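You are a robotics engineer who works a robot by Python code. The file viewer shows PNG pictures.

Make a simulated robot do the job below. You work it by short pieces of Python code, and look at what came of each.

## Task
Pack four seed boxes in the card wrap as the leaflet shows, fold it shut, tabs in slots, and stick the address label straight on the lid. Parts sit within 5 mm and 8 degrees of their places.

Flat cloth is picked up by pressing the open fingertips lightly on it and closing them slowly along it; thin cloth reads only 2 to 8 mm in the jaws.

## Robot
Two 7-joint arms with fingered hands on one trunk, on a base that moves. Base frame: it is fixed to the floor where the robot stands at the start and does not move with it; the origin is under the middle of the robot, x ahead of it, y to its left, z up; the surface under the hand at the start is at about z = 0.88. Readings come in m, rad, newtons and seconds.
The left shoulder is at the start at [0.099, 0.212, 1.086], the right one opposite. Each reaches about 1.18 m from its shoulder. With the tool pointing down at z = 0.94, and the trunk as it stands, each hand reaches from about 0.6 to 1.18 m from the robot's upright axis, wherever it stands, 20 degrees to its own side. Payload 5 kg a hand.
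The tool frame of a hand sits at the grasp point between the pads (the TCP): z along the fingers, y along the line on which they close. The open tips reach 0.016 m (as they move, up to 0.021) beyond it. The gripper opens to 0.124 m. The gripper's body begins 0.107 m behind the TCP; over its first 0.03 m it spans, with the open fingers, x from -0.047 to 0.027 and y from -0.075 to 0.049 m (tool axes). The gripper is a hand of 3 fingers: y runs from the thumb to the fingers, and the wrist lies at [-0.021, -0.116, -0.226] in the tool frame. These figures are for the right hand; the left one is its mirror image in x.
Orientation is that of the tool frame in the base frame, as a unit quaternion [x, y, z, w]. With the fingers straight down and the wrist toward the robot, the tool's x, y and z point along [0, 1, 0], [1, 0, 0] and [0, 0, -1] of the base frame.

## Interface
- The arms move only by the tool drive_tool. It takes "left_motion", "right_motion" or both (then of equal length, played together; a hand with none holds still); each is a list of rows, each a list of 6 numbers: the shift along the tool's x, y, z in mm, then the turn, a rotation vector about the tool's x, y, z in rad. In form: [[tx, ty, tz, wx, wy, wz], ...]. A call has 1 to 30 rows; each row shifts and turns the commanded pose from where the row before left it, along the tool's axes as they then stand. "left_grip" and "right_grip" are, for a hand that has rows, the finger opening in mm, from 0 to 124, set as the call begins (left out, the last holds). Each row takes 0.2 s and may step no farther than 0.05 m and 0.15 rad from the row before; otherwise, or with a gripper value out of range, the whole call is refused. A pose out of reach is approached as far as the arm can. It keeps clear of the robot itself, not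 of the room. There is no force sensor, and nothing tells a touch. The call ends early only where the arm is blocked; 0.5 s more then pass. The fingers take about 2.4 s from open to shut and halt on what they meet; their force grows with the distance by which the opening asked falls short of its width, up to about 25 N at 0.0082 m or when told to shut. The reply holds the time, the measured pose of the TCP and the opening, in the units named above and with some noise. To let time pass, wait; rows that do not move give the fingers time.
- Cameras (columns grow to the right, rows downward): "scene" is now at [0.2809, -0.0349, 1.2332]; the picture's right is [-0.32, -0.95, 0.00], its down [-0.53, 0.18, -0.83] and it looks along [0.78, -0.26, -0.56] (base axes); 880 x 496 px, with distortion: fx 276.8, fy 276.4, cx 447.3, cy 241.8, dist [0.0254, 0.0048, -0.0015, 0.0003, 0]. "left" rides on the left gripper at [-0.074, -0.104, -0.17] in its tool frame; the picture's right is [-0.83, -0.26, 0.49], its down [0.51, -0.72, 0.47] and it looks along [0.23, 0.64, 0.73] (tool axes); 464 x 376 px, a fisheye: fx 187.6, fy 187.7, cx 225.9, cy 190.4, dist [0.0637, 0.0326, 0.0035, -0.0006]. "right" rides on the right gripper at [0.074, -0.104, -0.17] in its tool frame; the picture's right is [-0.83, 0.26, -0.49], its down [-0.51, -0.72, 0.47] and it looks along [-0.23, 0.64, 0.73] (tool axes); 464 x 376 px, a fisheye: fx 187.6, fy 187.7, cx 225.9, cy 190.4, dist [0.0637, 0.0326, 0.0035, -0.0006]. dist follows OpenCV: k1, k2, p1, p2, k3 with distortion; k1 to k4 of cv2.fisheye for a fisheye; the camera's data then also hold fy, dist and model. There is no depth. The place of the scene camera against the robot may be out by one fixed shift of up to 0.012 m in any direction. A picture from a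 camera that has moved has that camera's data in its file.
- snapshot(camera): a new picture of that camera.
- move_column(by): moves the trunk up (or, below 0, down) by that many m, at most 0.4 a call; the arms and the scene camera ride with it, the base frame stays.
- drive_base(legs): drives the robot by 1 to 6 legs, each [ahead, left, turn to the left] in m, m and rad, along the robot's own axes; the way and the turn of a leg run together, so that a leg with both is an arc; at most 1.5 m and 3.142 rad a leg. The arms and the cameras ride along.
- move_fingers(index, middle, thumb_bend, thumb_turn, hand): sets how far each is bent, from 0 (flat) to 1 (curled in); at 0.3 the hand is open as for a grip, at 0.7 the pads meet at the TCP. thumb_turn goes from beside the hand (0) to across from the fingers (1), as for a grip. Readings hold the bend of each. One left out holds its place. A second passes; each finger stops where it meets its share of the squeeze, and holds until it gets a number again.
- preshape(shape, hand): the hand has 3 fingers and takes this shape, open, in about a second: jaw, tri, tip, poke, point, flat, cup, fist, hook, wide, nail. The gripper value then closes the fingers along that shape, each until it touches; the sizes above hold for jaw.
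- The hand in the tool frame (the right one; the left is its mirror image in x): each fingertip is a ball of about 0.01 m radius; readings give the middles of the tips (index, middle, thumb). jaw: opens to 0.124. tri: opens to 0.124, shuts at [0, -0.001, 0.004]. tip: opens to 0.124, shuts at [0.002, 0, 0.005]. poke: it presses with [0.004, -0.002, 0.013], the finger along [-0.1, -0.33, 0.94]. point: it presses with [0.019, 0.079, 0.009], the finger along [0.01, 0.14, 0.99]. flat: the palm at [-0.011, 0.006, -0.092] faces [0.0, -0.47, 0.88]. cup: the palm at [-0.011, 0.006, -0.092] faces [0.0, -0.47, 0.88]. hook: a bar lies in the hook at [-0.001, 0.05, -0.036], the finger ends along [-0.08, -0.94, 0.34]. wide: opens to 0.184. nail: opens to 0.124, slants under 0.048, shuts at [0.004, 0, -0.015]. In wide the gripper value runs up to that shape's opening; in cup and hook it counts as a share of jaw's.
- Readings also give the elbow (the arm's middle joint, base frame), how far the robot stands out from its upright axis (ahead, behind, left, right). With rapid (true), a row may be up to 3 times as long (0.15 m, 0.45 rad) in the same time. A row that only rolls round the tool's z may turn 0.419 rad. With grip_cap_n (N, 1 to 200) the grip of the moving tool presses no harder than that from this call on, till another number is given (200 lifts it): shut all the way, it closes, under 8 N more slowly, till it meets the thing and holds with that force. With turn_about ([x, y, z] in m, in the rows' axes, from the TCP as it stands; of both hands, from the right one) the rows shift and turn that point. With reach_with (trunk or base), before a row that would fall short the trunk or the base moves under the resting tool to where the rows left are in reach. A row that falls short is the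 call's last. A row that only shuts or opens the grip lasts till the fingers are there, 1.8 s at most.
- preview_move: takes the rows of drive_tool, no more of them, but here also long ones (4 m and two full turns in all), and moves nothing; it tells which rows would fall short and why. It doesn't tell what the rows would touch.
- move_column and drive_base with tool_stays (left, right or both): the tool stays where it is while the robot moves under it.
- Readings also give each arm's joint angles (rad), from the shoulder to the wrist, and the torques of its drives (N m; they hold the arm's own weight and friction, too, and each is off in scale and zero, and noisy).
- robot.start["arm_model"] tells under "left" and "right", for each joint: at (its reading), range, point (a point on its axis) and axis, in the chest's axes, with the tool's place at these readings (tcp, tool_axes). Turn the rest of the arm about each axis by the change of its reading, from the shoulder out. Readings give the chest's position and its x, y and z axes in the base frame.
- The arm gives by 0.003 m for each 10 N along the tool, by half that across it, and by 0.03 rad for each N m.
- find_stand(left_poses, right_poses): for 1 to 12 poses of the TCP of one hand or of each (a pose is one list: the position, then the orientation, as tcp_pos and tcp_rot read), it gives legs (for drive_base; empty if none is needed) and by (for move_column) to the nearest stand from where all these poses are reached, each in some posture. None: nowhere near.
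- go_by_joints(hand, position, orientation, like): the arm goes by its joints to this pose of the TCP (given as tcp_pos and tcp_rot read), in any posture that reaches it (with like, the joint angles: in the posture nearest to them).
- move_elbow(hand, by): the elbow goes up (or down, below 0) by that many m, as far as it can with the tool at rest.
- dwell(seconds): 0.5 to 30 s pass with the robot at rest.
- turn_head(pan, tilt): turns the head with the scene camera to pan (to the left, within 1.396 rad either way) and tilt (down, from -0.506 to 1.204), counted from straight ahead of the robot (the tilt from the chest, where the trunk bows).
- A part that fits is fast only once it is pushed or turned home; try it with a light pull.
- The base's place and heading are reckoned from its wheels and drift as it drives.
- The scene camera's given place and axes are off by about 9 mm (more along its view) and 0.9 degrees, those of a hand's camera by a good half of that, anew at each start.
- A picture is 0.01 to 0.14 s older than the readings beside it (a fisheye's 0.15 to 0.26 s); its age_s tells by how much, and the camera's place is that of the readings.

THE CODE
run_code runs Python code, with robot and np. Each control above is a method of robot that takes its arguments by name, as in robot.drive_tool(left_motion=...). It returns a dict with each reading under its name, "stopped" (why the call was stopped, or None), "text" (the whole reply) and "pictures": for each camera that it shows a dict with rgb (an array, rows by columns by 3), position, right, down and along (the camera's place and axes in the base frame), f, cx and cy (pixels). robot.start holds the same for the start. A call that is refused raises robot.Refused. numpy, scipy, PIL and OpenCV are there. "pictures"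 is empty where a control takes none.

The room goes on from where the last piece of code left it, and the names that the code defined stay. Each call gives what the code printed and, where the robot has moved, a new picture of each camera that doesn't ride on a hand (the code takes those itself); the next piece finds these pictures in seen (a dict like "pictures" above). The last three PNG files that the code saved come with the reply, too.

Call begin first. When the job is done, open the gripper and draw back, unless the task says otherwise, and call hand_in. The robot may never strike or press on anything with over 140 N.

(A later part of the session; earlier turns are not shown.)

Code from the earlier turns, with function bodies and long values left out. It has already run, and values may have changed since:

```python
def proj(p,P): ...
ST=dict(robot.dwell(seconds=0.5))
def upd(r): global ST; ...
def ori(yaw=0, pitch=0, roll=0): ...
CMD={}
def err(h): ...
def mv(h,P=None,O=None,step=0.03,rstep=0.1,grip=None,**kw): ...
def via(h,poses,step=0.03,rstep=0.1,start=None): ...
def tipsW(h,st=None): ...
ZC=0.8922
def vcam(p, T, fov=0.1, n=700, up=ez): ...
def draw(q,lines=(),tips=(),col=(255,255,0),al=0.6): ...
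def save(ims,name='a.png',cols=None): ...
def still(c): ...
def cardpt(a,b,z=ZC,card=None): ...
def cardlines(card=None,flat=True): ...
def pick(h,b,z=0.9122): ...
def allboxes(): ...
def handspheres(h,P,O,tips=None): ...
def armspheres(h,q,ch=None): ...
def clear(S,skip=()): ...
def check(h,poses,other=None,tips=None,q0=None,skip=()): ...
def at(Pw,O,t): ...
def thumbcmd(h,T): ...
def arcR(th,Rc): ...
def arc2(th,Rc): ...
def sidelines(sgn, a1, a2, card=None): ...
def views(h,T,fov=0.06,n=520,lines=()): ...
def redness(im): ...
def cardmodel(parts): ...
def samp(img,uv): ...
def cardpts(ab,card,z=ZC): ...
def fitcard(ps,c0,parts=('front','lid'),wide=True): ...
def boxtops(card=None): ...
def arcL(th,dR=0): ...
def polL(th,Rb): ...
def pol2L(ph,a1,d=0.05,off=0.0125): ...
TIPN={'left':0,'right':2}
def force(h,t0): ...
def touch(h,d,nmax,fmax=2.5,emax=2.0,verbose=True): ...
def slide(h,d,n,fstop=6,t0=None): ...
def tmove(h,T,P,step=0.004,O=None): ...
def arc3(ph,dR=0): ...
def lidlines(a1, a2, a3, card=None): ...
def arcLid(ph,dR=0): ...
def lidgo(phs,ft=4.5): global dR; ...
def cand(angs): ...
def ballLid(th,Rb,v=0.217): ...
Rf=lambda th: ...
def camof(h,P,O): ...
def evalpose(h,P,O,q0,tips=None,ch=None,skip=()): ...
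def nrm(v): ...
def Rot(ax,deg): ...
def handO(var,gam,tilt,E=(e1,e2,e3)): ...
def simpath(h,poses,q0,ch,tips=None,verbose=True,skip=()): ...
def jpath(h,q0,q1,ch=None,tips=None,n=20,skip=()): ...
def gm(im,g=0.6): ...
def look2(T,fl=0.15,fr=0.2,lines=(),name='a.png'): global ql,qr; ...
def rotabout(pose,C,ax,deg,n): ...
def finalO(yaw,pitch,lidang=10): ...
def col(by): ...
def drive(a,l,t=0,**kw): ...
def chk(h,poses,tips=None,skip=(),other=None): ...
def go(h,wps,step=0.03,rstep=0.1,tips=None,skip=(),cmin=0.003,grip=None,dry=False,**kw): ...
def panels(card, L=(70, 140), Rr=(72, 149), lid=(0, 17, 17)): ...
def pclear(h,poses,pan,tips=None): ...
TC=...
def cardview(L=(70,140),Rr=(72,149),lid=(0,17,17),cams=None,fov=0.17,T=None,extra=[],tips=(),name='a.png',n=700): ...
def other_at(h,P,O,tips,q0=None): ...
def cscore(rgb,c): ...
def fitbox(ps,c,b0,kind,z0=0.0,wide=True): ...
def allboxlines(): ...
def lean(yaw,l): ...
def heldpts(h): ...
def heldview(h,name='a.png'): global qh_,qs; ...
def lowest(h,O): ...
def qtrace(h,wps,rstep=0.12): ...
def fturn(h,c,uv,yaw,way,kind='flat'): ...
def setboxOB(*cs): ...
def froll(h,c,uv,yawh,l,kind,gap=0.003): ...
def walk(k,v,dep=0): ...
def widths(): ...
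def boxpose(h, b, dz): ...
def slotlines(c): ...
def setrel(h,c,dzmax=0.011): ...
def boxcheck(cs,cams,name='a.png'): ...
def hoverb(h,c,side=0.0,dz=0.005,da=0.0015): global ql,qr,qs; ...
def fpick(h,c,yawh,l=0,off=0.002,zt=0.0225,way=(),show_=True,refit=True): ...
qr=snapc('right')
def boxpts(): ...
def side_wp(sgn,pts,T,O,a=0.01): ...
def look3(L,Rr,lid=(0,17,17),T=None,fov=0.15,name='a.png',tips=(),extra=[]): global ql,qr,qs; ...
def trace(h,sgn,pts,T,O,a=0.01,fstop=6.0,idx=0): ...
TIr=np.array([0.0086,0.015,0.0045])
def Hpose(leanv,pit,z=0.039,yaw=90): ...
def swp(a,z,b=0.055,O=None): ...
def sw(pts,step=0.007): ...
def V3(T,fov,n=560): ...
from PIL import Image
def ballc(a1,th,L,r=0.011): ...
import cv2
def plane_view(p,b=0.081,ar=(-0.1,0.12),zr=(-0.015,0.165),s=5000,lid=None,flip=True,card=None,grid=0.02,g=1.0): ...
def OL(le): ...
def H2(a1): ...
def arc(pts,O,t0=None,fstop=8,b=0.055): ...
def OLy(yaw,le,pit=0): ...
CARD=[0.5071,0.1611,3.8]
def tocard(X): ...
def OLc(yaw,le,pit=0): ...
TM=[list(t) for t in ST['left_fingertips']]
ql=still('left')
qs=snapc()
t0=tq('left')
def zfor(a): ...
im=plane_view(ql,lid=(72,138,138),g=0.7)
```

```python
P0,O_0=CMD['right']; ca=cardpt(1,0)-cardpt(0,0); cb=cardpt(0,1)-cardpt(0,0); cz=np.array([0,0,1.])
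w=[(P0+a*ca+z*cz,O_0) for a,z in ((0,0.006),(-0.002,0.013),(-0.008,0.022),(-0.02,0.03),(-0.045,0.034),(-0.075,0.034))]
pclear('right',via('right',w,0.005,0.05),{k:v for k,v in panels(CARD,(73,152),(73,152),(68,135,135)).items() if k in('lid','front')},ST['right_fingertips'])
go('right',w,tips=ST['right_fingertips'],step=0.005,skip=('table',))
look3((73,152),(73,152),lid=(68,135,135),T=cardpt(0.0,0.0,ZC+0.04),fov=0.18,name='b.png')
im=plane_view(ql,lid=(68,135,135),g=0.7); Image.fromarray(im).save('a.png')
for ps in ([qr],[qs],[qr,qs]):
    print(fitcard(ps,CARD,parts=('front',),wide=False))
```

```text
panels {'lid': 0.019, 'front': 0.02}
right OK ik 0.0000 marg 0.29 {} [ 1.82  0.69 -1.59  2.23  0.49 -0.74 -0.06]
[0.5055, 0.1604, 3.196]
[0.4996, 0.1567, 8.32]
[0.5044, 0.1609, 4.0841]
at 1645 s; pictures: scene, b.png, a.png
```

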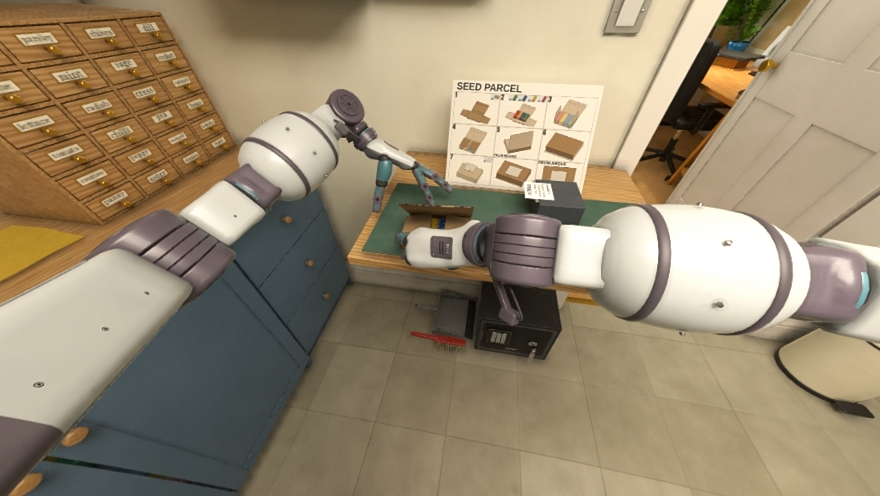

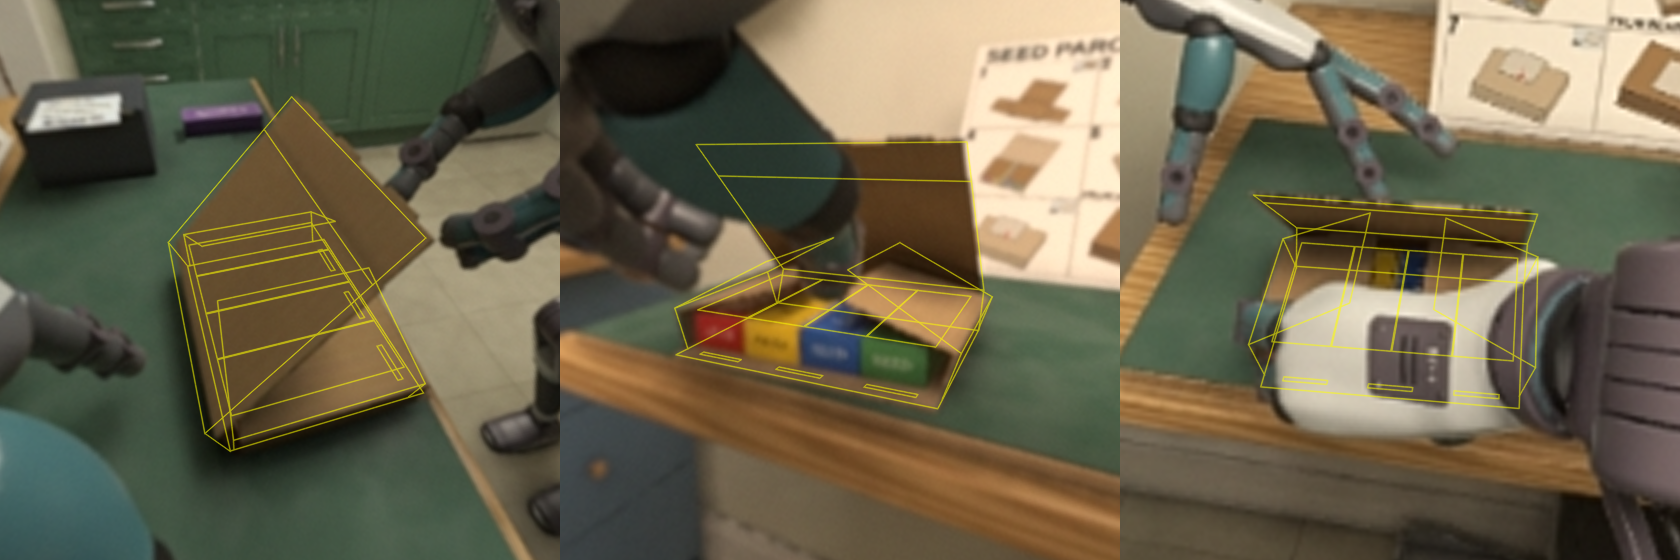

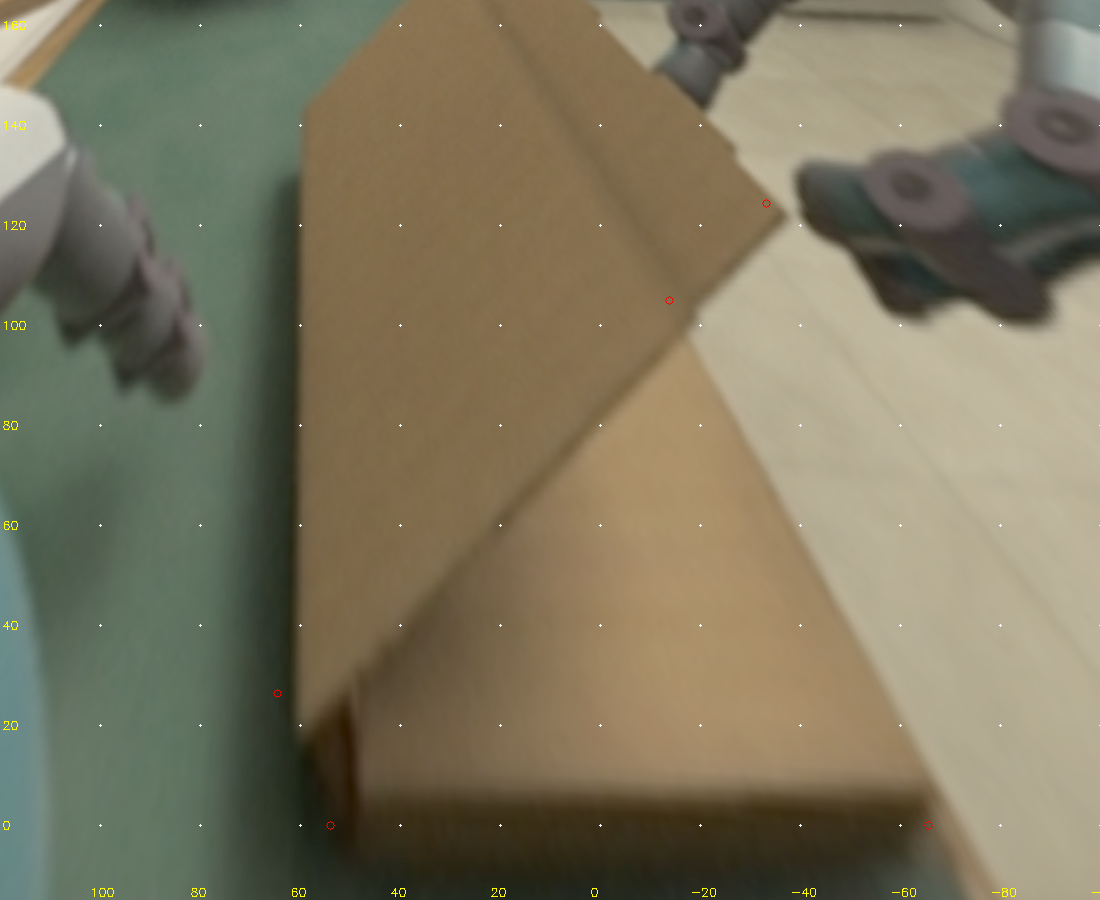

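```python
CARD=[0.5052,0.1606,3.5]
P0,O_0=CMD['right']
go('right',[(P0+0.075*cb-0.0*ca+0.0*cz,O_0)],tips=ST['right_fingertips'],step=0.015,skip=('table',))
qr=still('right'); print(tocard(qr['position']) if False else '')
T=cardpt(-0.03,0,ZC+0.025)
v=vcam(qr,T,0.125,1300)
save([draw(v,cardlines(CARD,False)+boxtops(),())],'a.png',1)
Image.fromarray(v['rgb']).save('b.png')
print(fitcard([qr],CARD,parts=('front',),wide=False))
```

```text
right OK ik 0.0000 marg 0.29 {} [ 1.79  0.52 -1.56  2.17  0.44 -0.85 -0.01]

[0.5062, 0.1626, 3.4411]
at 1647 s; pictures: scene, a.png, b.png
```

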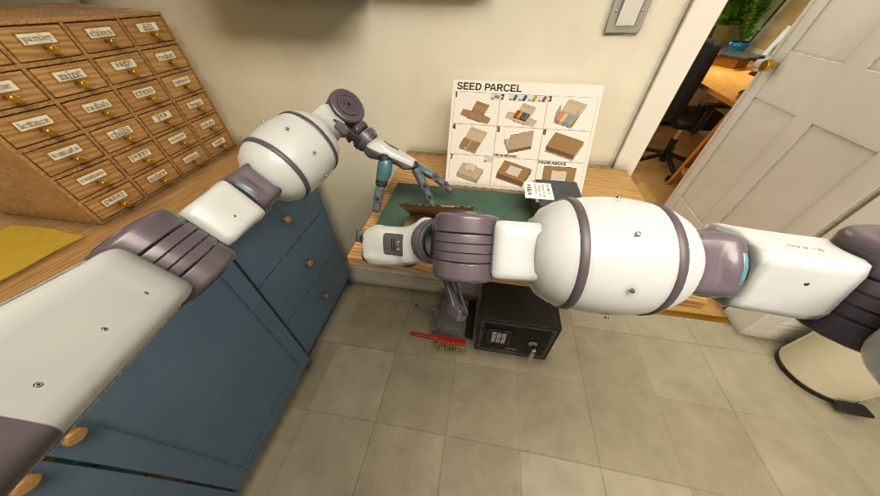

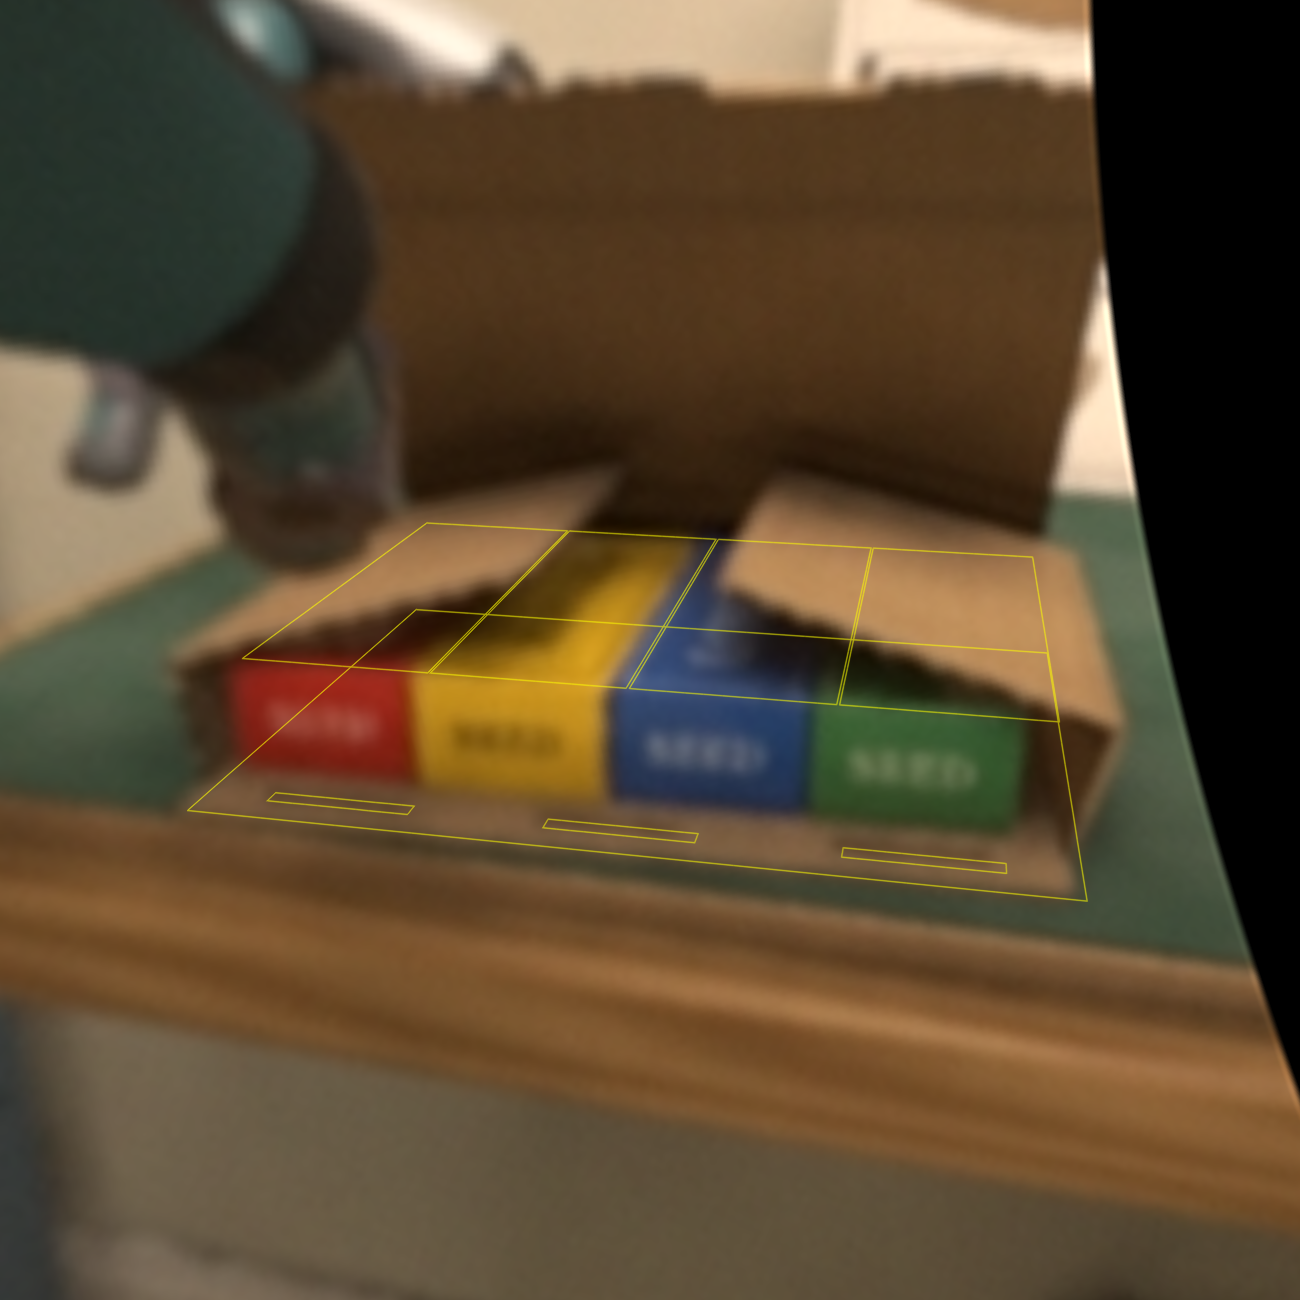

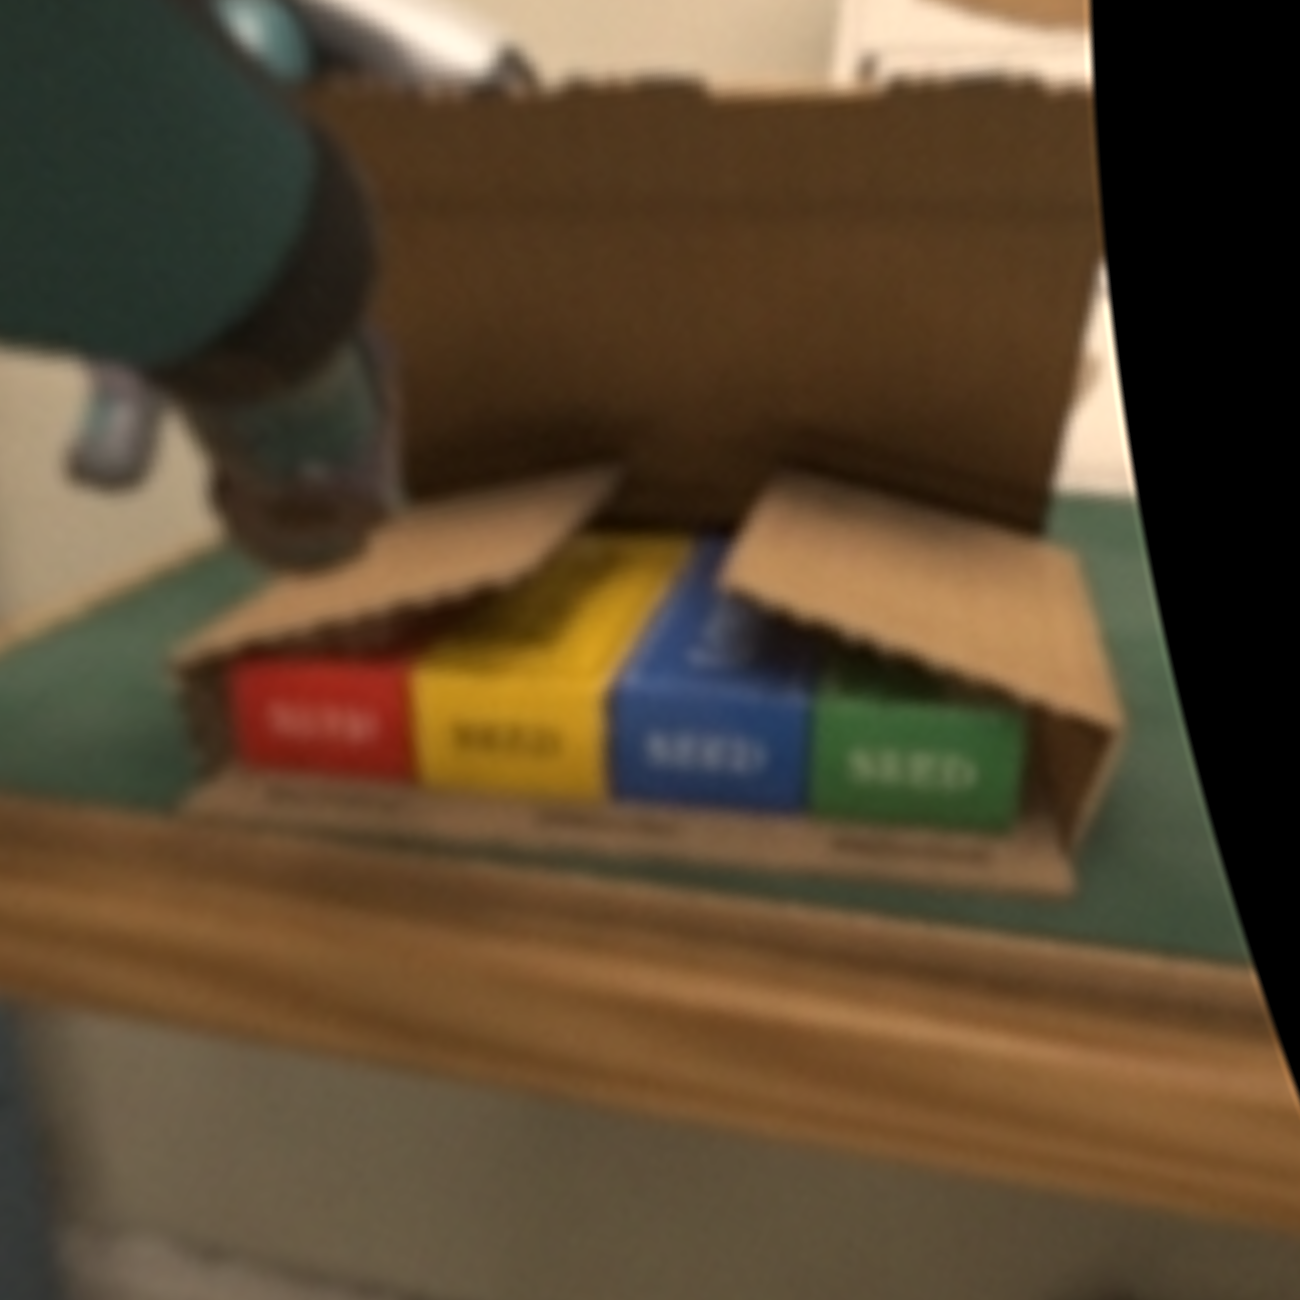

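```python
def front_view(p,a=-0.0495,br=(-0.105,0.105),zr=(-0.015,0.06),s=8000,card=None,grid=0.01,g=1.0,marks=()):
    B=np.arange(br[1],br[0],-1/s); Z=np.arange(zr[1],zr[0],-1/s)
    BB,ZZ=np.meshgrid(B,Z); c=card or CARD; t=np.radians(c[2])
    X=np.stack([c[0]+a*np.cos(t)-BB*np.sin(t),c[1]+a*np.sin(t)+BB*np.cos(t),ZC+ZZ],-1).reshape(-1,3)
    uv=proj(p,X).astype(np.float32).reshape(len(Z),len(B),2)
    im=cv2.remap(p['rgb'],uv[...,0],uv[...,1],cv2.INTER_CUBIC)
    if g!=1: im=(255*(im/255.)**g).astype(np.uint8)
    im=np.ascontiguousarray(im)
    px=lambda b,z:(int(round((br[1]-b)*s)),int(round((zr[1]-z)*s)))
    for b in np.arange(np.ceil(br[0]/grid)*grid,br[1],grid):
        for z in np.arange(np.ceil(zr[0]/grid)*grid,zr[1],grid): cv2.circle(im,px(b,z),1,(255,255,255),-1)
        cv2.putText(im,'%d'%round(b*1000),(px(b,0)[0]-10,im.shape[0]-4),0,0.4,(255,255,0),1)
    for z in np.arange(np.ceil(zr[0]/grid)*grid,zr[1],grid): cv2.putText(im,'%d'%round(z*1000),(2,px(0,z)[1]+4),0,0.4,(255,255,0),1)
    for q in marks: cv2.circle(im,px(*q),4,(255,0,0),1)
    return im
CARD=[0.5062,0.1626,3.44]
Image.fromarray(np.vstack([front_view(qr,-0.0495,g=0.7),front_view(qr,-0.055,g=0.7)])).save('a.png')
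```

```text
at 1647 s; pictures: a.png
```

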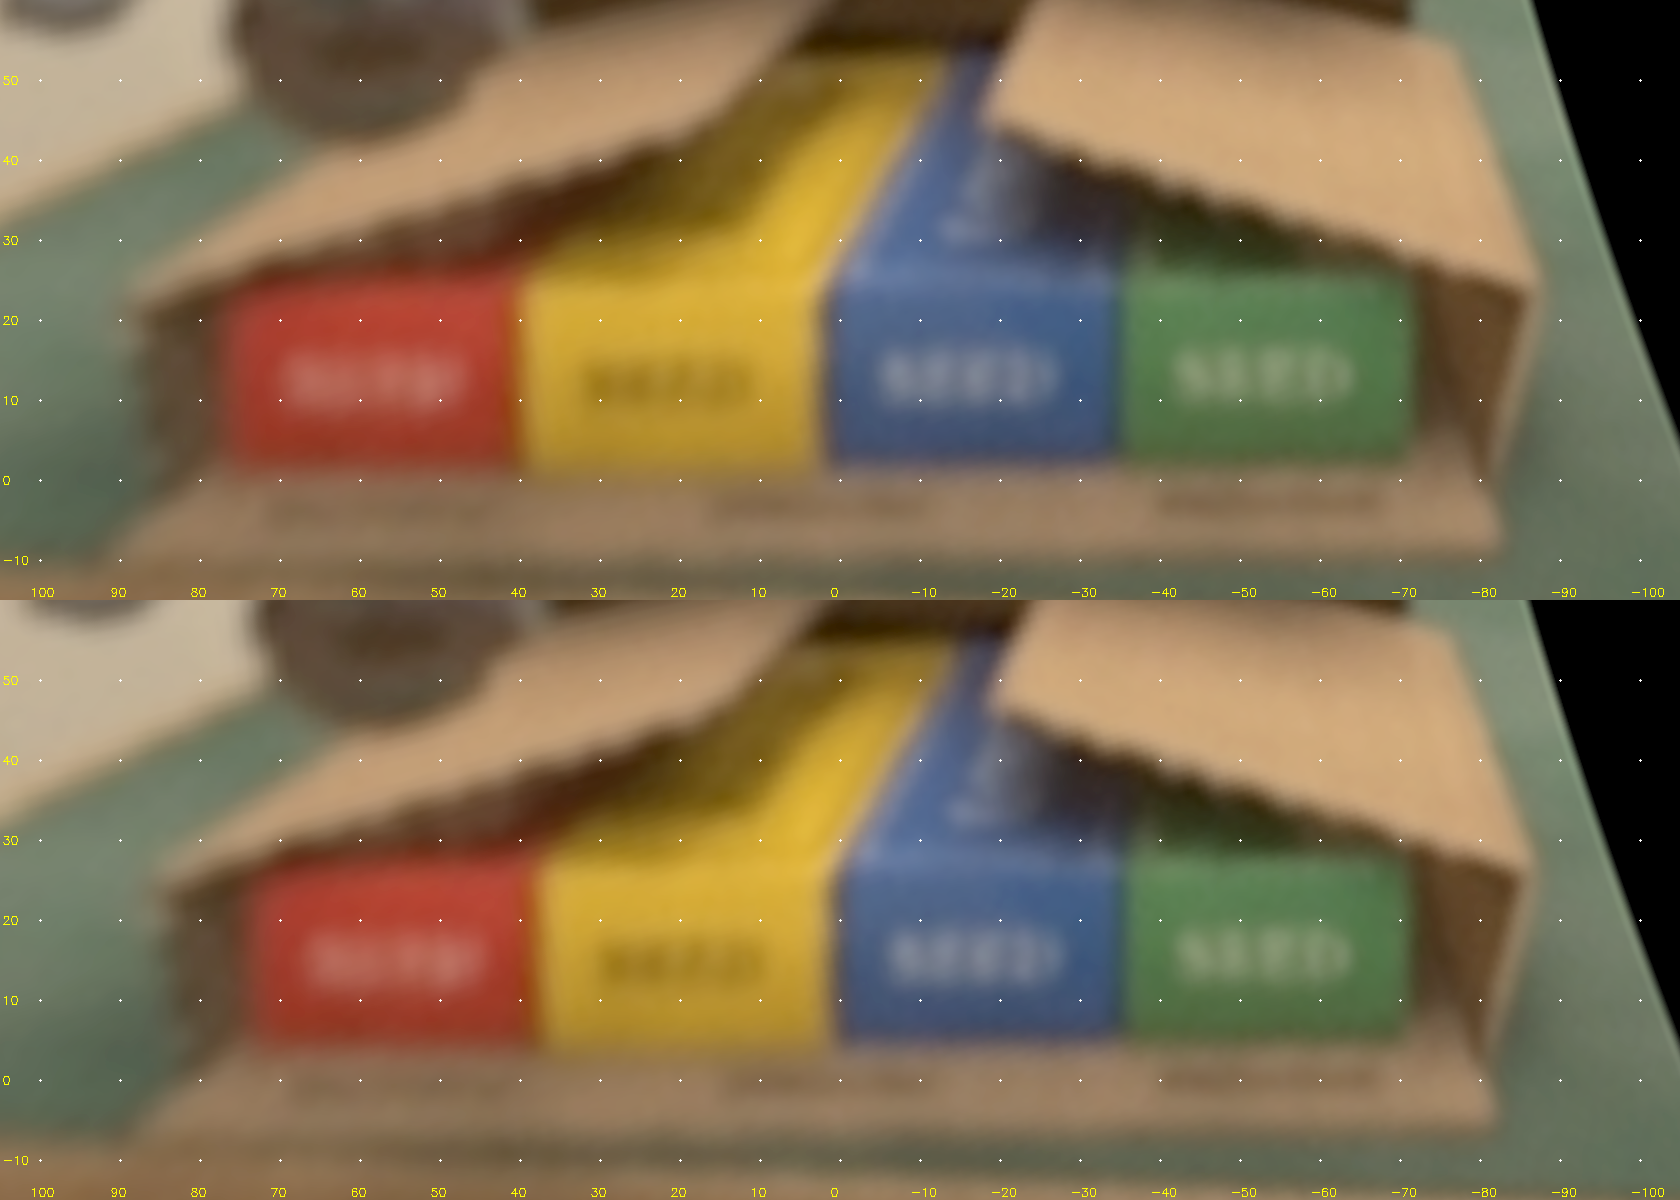

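```python
print(TIr,TC)
def OR(le,pit=6,yaw=90): return Rot([0,0,1],CARD[2])@Rot([0,1,0],-le)@ori(yaw,pit)
def rp(a,z,b,O): return at(cardpt(a,b,ZC+z),O,np.array(TIr))
P0,O_0=CMD['right']
TCr=[[0.009,0.015,0.005],[-0.016,0.015,0.005],[0,-0.0156,0.004]]
w=[rp(-0.125,0.085,0.0,OR(48)),rp(-0.115,0.15,-0.04,OR(30)),rp(-0.06,0.175,-0.045,OR(15)),rp(0.012,0.15,-0.045,OR(10)),rp(0.012,0.108,-0.045,OR(10))]
pan=panels(CARD,(78,163),(78,163),(68,135,135))
pclear('right',via('right',w,0.008,0.05),pan,TCr)
go('right',w,tips=TCr,step=0.02,grip=10)
print(tocard(tipsW('right')),ST['right_bend'])
look3((78,163),(78,163),lid=(68,135,135),T=cardpt(0.0,0.0,ZC+0.05),fov=0.2,name='b.png')
```

```text
[0.0086 0.015  0.0045] {'left': [[-0.008, 0.014, 0.005], [0.016, 0.014, 0.005], [0, -0.0144, 0.0036]], 'right': [[0.008, 0.014, 0.005], [-0.016, 0.014, 0.005], [0, -0.0144, 0.0036]]}
  panels {'lid': 0.009, 'front': 0.015}
right OK ik 0.0002 marg 0.23 {} [ 2.05  0.58 -1.58  1.59  1.96 -0.88 -0.85]
[[ 0.0108 -0.0468  0.108 ]
 [ 0.0346 -0.0457  0.1123]
 [ 0.0202 -0.0766  0.1083]] [0.67, 0.67, 0.68, 1.0]
at 1652 s; pictures: scene, b.png
```

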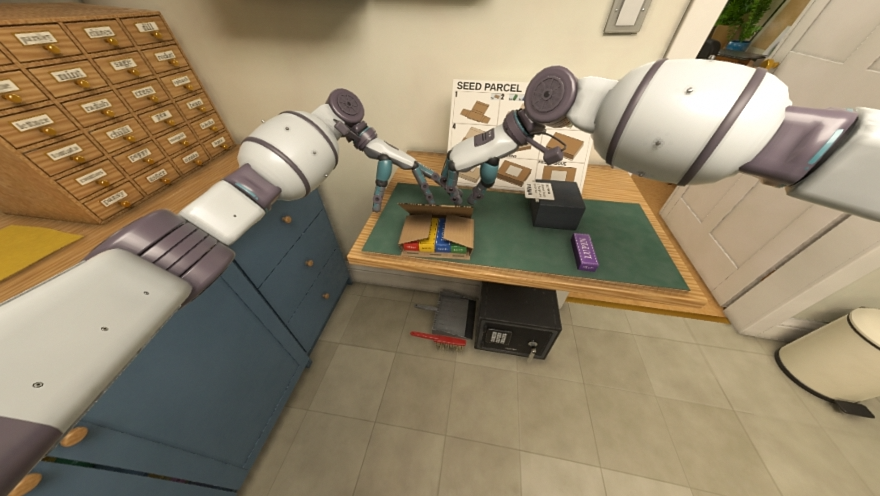

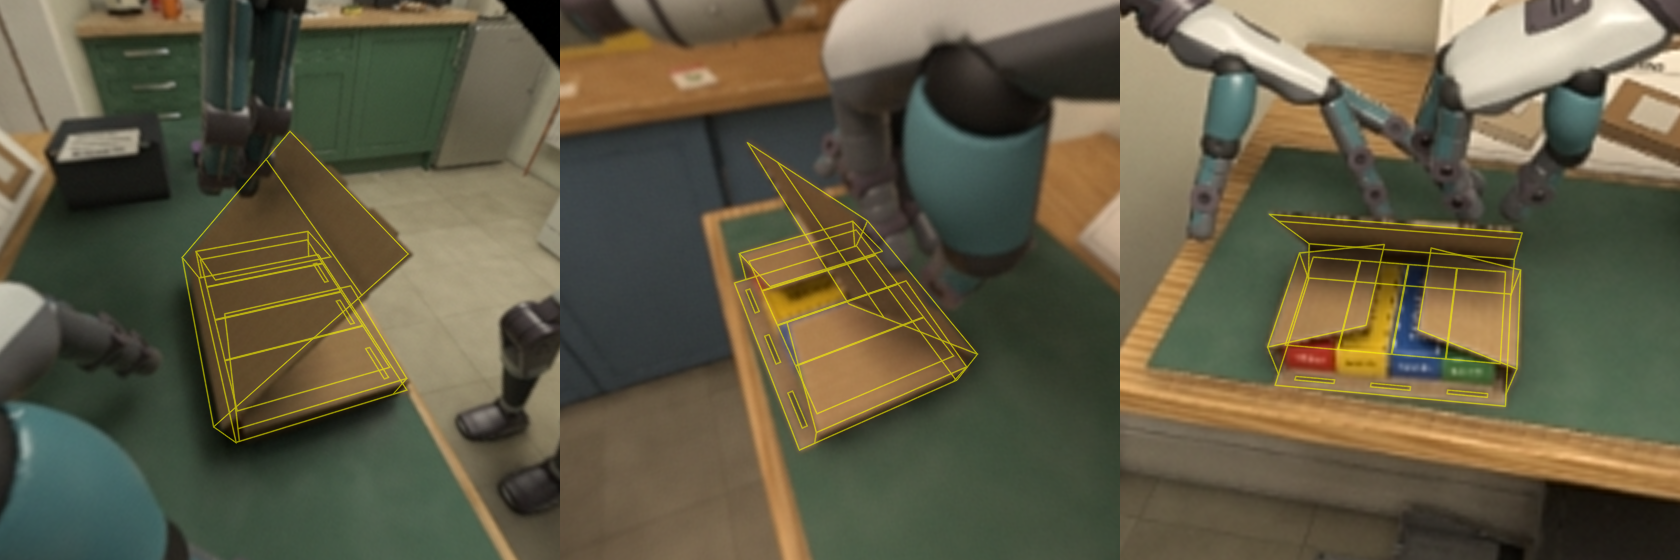

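```python
w=[rp(0.011,0.098,-0.04,OR(10)),rp(0.006,0.085,-0.04,OR(12)),rp(0.0,0.07,-0.04,OR(15)),rp(-0.005,0.056,-0.04,OR(18))]
go('right',w,tips=TCr,step=0.005,skip=('table',))
print(tocard(tipsW('right')),ST['right_bend'])
look3((82,172),(82,172),lid=(82,167,167),T=cardpt(0.0,0.0,ZC+0.03),fov=0.17,name='b.png')
im=plane_view(ql,lid=(82,167,167),g=0.7,zr=(-0.02,0.1)); Image.fromarray(im).save('a.png')
```

```text
right OK ik 0.0001 marg 0.79 {} [ 1.99  0.63 -1.63  1.73  1.74 -0.71 -0.78]
[[-0.0064 -0.04    0.0568]
 [ 0.0169 -0.0399  0.0642]
 [ 0.0032 -0.0707  0.0583]] [0.67, 0.67, 0.68, 1.0]
at 1655 s; pictures: scene, b.png, a.png
```

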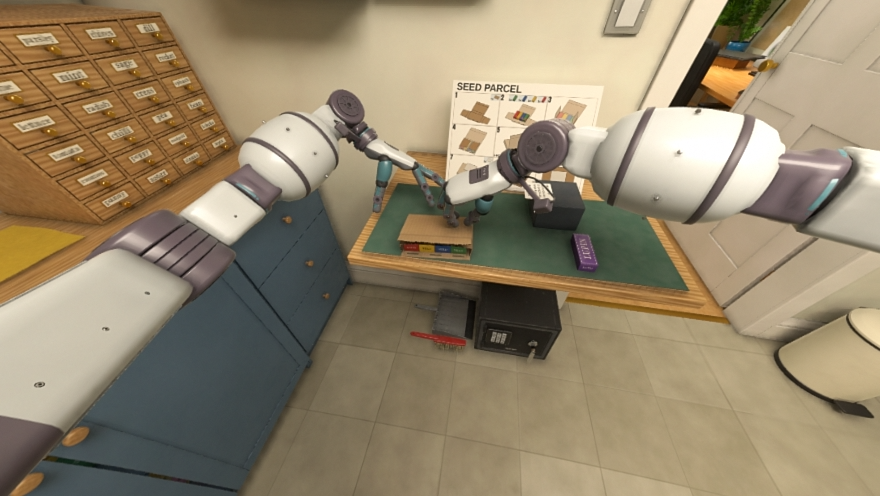

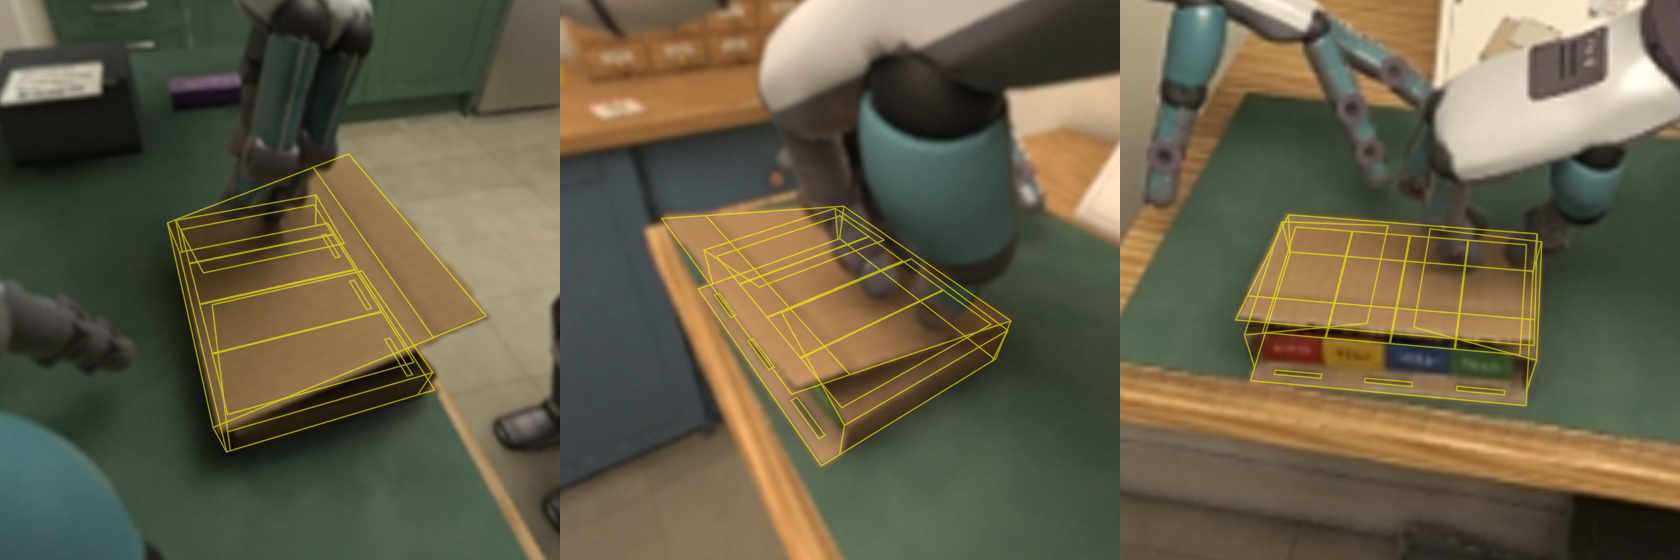

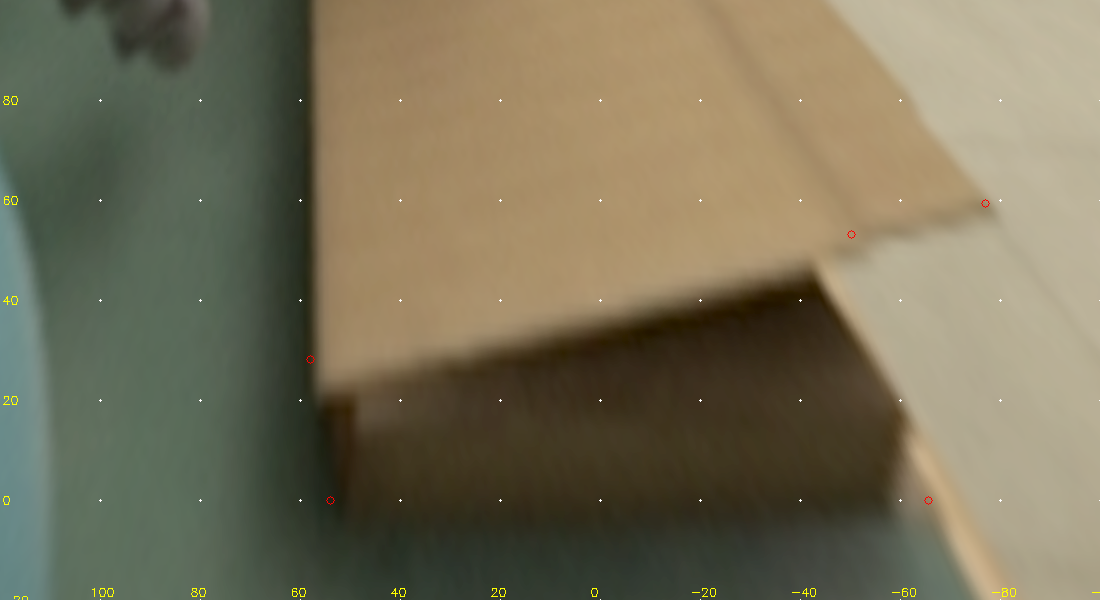

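```python
w=[rp(-0.008,0.053,-0.04,OR(28)),rp(-0.012,0.050,-0.04,OR(38)),rp(-0.015,0.048,-0.04,OR(45))]
go('right',w,tips=TCr,step=0.005,rstep=0.05,skip=('table',))
TIPN['right']=0
print(touch('right',[0,0,-0.001],13,fmax=3.5,emax=2.0))
print(tocard(tipsW('right')),ST['right_bend'],tocard(CMD['right'][0]+CMD['right'][1]@np.array(TIr)))
look3((85,180),(85,180),lid=(85,180,180),T=cardpt(-0.01,0.0,ZC+0.02),fov=0.15,name='b.png')
im=plane_view(ql,lid=(85,180,180),g=0.7,zr=(-0.02,0.08)); im2=plane_view(qr,b=-0.081,lid=(85,180,180),g=0.7,zr=(-0.02,0.08)); Image.fromarray(np.vstack([im,im2])).save('a.png')
```

```text
right OK ik 0.0000 marg 0.52 {} [ 1.88  0.74 -1.62  1.99  0.88 -0.52 -0.37]
[0.4928 0.1219 0.9384] e [-0.2  1.5 -0.9] F [0.6 0.2 0.2] [0.67, 0.67, 0.68, 1.0]
[0.4948 0.1218 0.9388] e [ 0.6  1.3 -0.5] F [ 1.3  1.2 -0.6] [0.67, 0.67, 0.68, 1.0]
[0.4945 0.1208 0.9369] e [ 0.4  0.3 -1.4] F [-0.1 -0.3  0.3] [0.66, 0.67, 0.68, 1.0]
[0.4921 0.1222 0.936 ] e [-1.3  1.1 -0.6] F [0.3 0.6 0. ] [0.66, 0.67, 0.68, 1.0]
[0.4936 0.1189 0.9364] e [ 0.3 -0.5 -0.8] F [-0.2 -0.1  0.4] [0.68, 0.67, 0.68, 1.0]
[0.4943 0.1201 0.9365] e [-0.2  0.4  0.3] F [ 1.7  1.7 -0.8] [0.67, 0.67, 0.68, 1.0]
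[0.4939 0.1198 0.9338] e [ 0.1  0.7 -0.6] F [1.1 0.9 1.2] [0.67, 0.67, 0.68, 1.0]
[0.4938 0.1197 0.9336] e [0.1 0.6 0.2] F [1.6 0.3 1.9] [0.67, 0.67, 0.68, 1.0]
[0.4935 0.1216 0.9339] e [0.  0.7 0.9] F [2.4 2.1 2.4] [0.67, 0.67, 0.68, 1.0]
[0.4925 0.1209 0.9329] e [-1.6  0.9  1.8] F [2.2 1.5 4.5] [0.67, 0.67, 0.68, 1.0]
True
[[-0.0162 -0.0408  0.0407]
 [ 0.0001 -0.04    0.0575]
 [-0.0095 -0.0707  0.0459]] [0.67, 0.67, 0.68, 1.0] [-0.015 -0.04   0.037]
at 1665 s; pictures: scene, b.png, a.png
```

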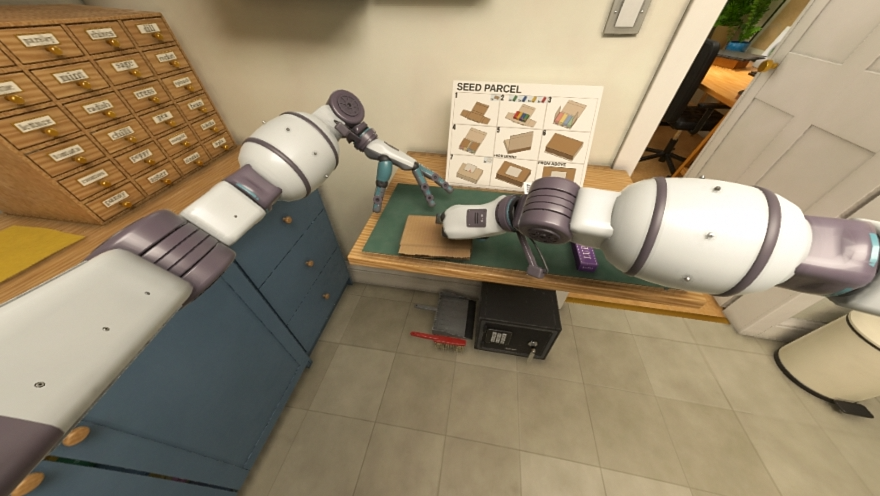

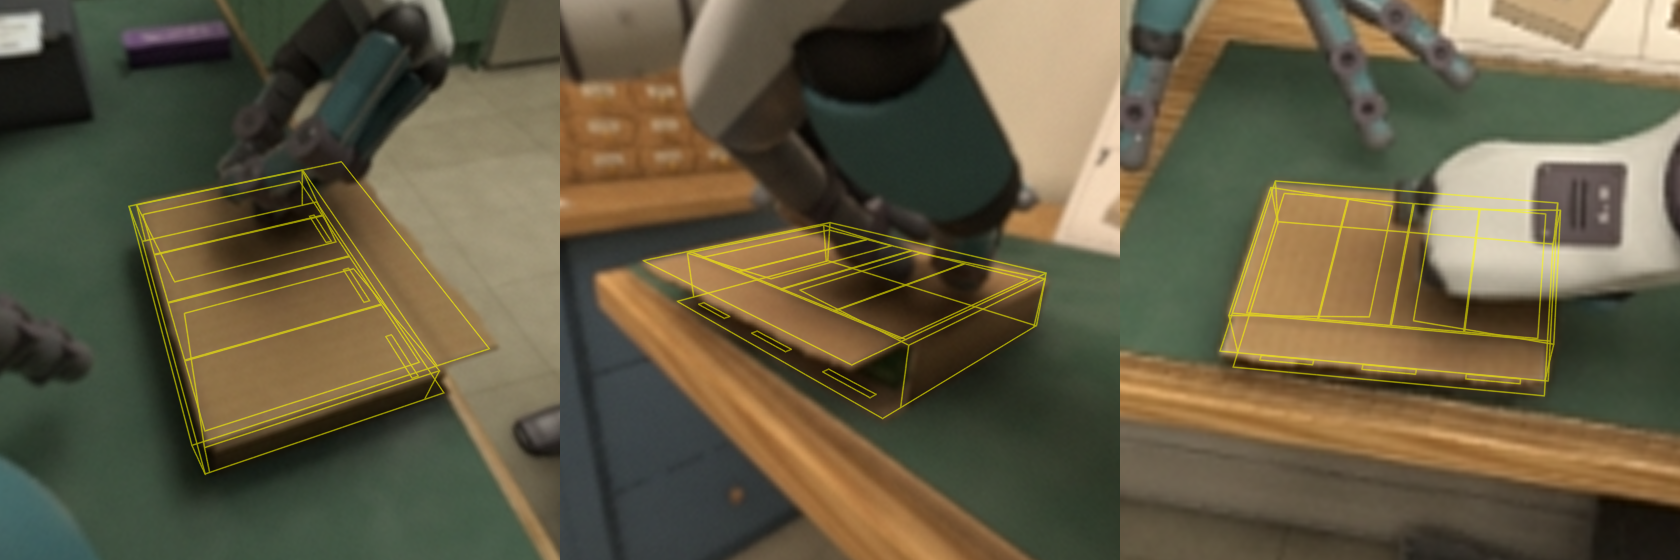

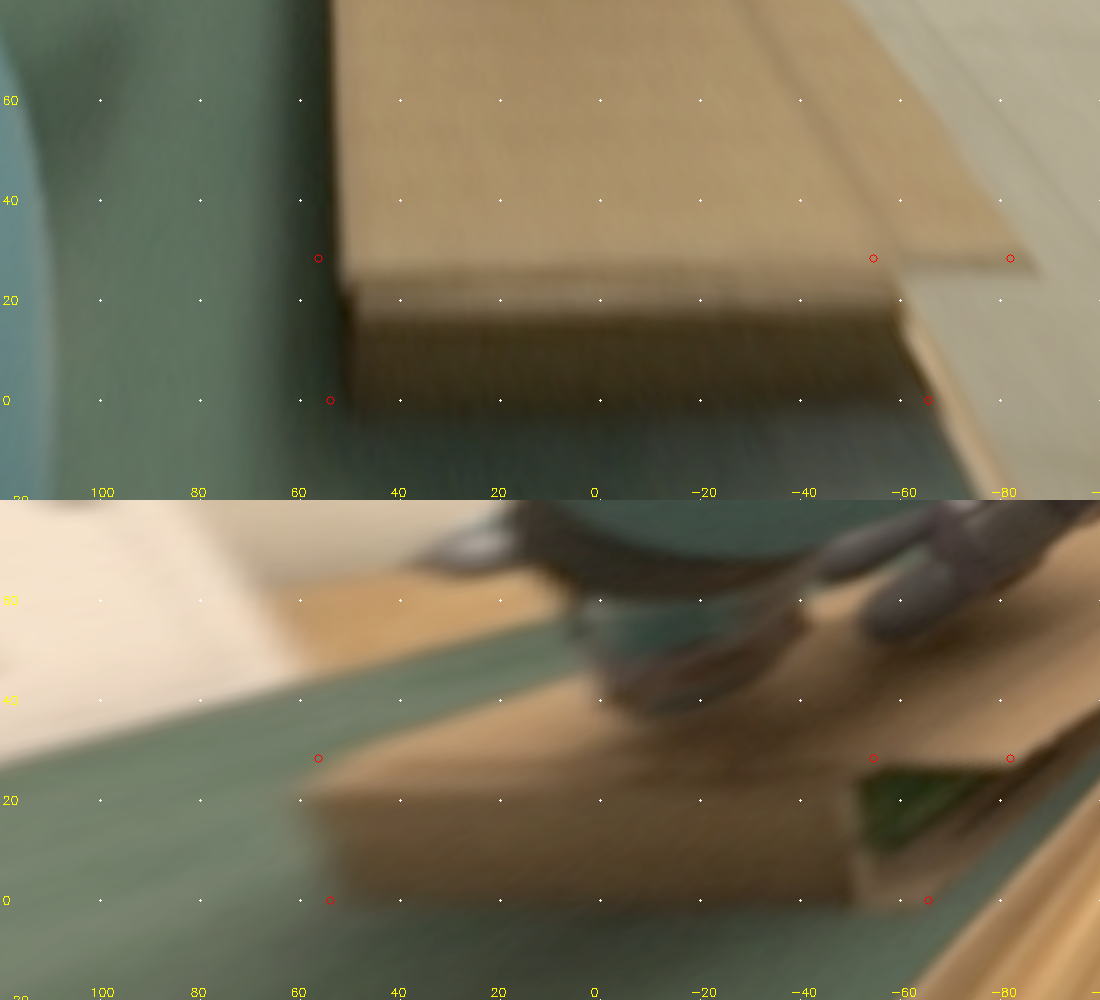

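```python
TTo=np.array([0.0,-0.0718,0.0022]); TIo=np.array([-0.0088,0.0712,0.0042]); TOL=[list(TIo),[0.0166,0.0717,0.005],list(TTo)]
def LW(a,z,pit,b=0.04): 
    O=OLc(0,0,pit); return at(cardpt(a,b,ZC+z),O,np.array([0,0.0712,0.0042]))
w=[swp(0.11,0.08,0.06),swp(0.11,0.11,0.07,OLc(-45,10,0)),LW(0.085,0.10,-8,0.05),LW(0.078,0.06,-12,0.045)]
for bb in (0.03,0.04,0.05):
    print(bb,end=' '); go('left',w[:3]+[LW(0.078,0.06,-12,bb),LW(0.075,0.02,-12,bb),LW(0.064,0.018,-12,bb),LW(0.064,0.018,3,bb)],tips=TOL,skip=('table',),dry=True)
pan=panels(CARD,(85,180),(85,180),(86,180,180))
pclear('left',via('left',w,0.01,0.05),pan,TOL)
```

```text
0.03 left OK ik 0.0001 marg 0.32 {'other': 0.013} [ 1.46  0.77 -1.07  2.03  0.58 -1.5   1.12]
0.04 left OK ik 0.0001 marg 0.32 {'other': 0.022} [ 1.45  0.79 -1.06  2.04  0.59 -1.49  1.11]
0.05 left OK ik 0.0001 marg 0.32 {'other': 0.032} [ 1.44  0.81 -1.05  2.04  0.59 -1.48  1.11]
  panels {'back': 0.027, 'lid': 0.027}
at 1665 s; pictures: none, as the robot has not moved
```

```python
BW=0.038
go('left',[swp(0.11,0.08,0.06)],tips=TM,step=0.015,grip=124)
go('left',[swp(0.11,0.11,0.07,OLc(-45,10,0)),LW(0.085,0.10,-8,0.05),LW(0.078,0.06,-12,BW)],tips=TOL,step=0.02)
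print(ST['left_fingertips'],ST['left_bend'])
go('left',[LW(0.076,0.021,-12,BW)],tips=TOL,step=0.008,skip=('table',))
print(tocard(tipsW('left')),err('left'))
look3((85,180),(85,180),lid=(86,180,180),T=cardpt(-0.01,0.0,ZC+0.02),fov=0.16,name='b.png',tips=('left',))
```

```text
left OK ik 0.0002 marg 0.32 {'table': 0.038} [ 1.65  0.58 -0.8   1.    1.73 -1.68 -0.66]
left OK ik 0.0000 marg 0.33 {'other': 0.03} [ 1.59  0.7  -0.99  1.85  0.91 -1.68  0.98]
[[-0.0087, 0.0707, 0.0047], [0.0149, 0.0719, 0.0051], [0.0, -0.0718, 0.0022]] [0.31, 0.3, 0.35, 0.97]
left OK ik 0.0001 marg 0.34 {'other': 0.021} [ 1.55  0.71 -1.02  1.85  0.88 -1.63  0.99]
[[ 0.0733  0.0304  0.0237]
 [ 0.0745  0.054   0.0229]
 [-0.0656  0.0401  0.0554]] (array([-2.2,  1.5,  2.9]), array([-0.2 , -0.13, -0.34]))
at 1672 s; pictures: scene, b.png
```

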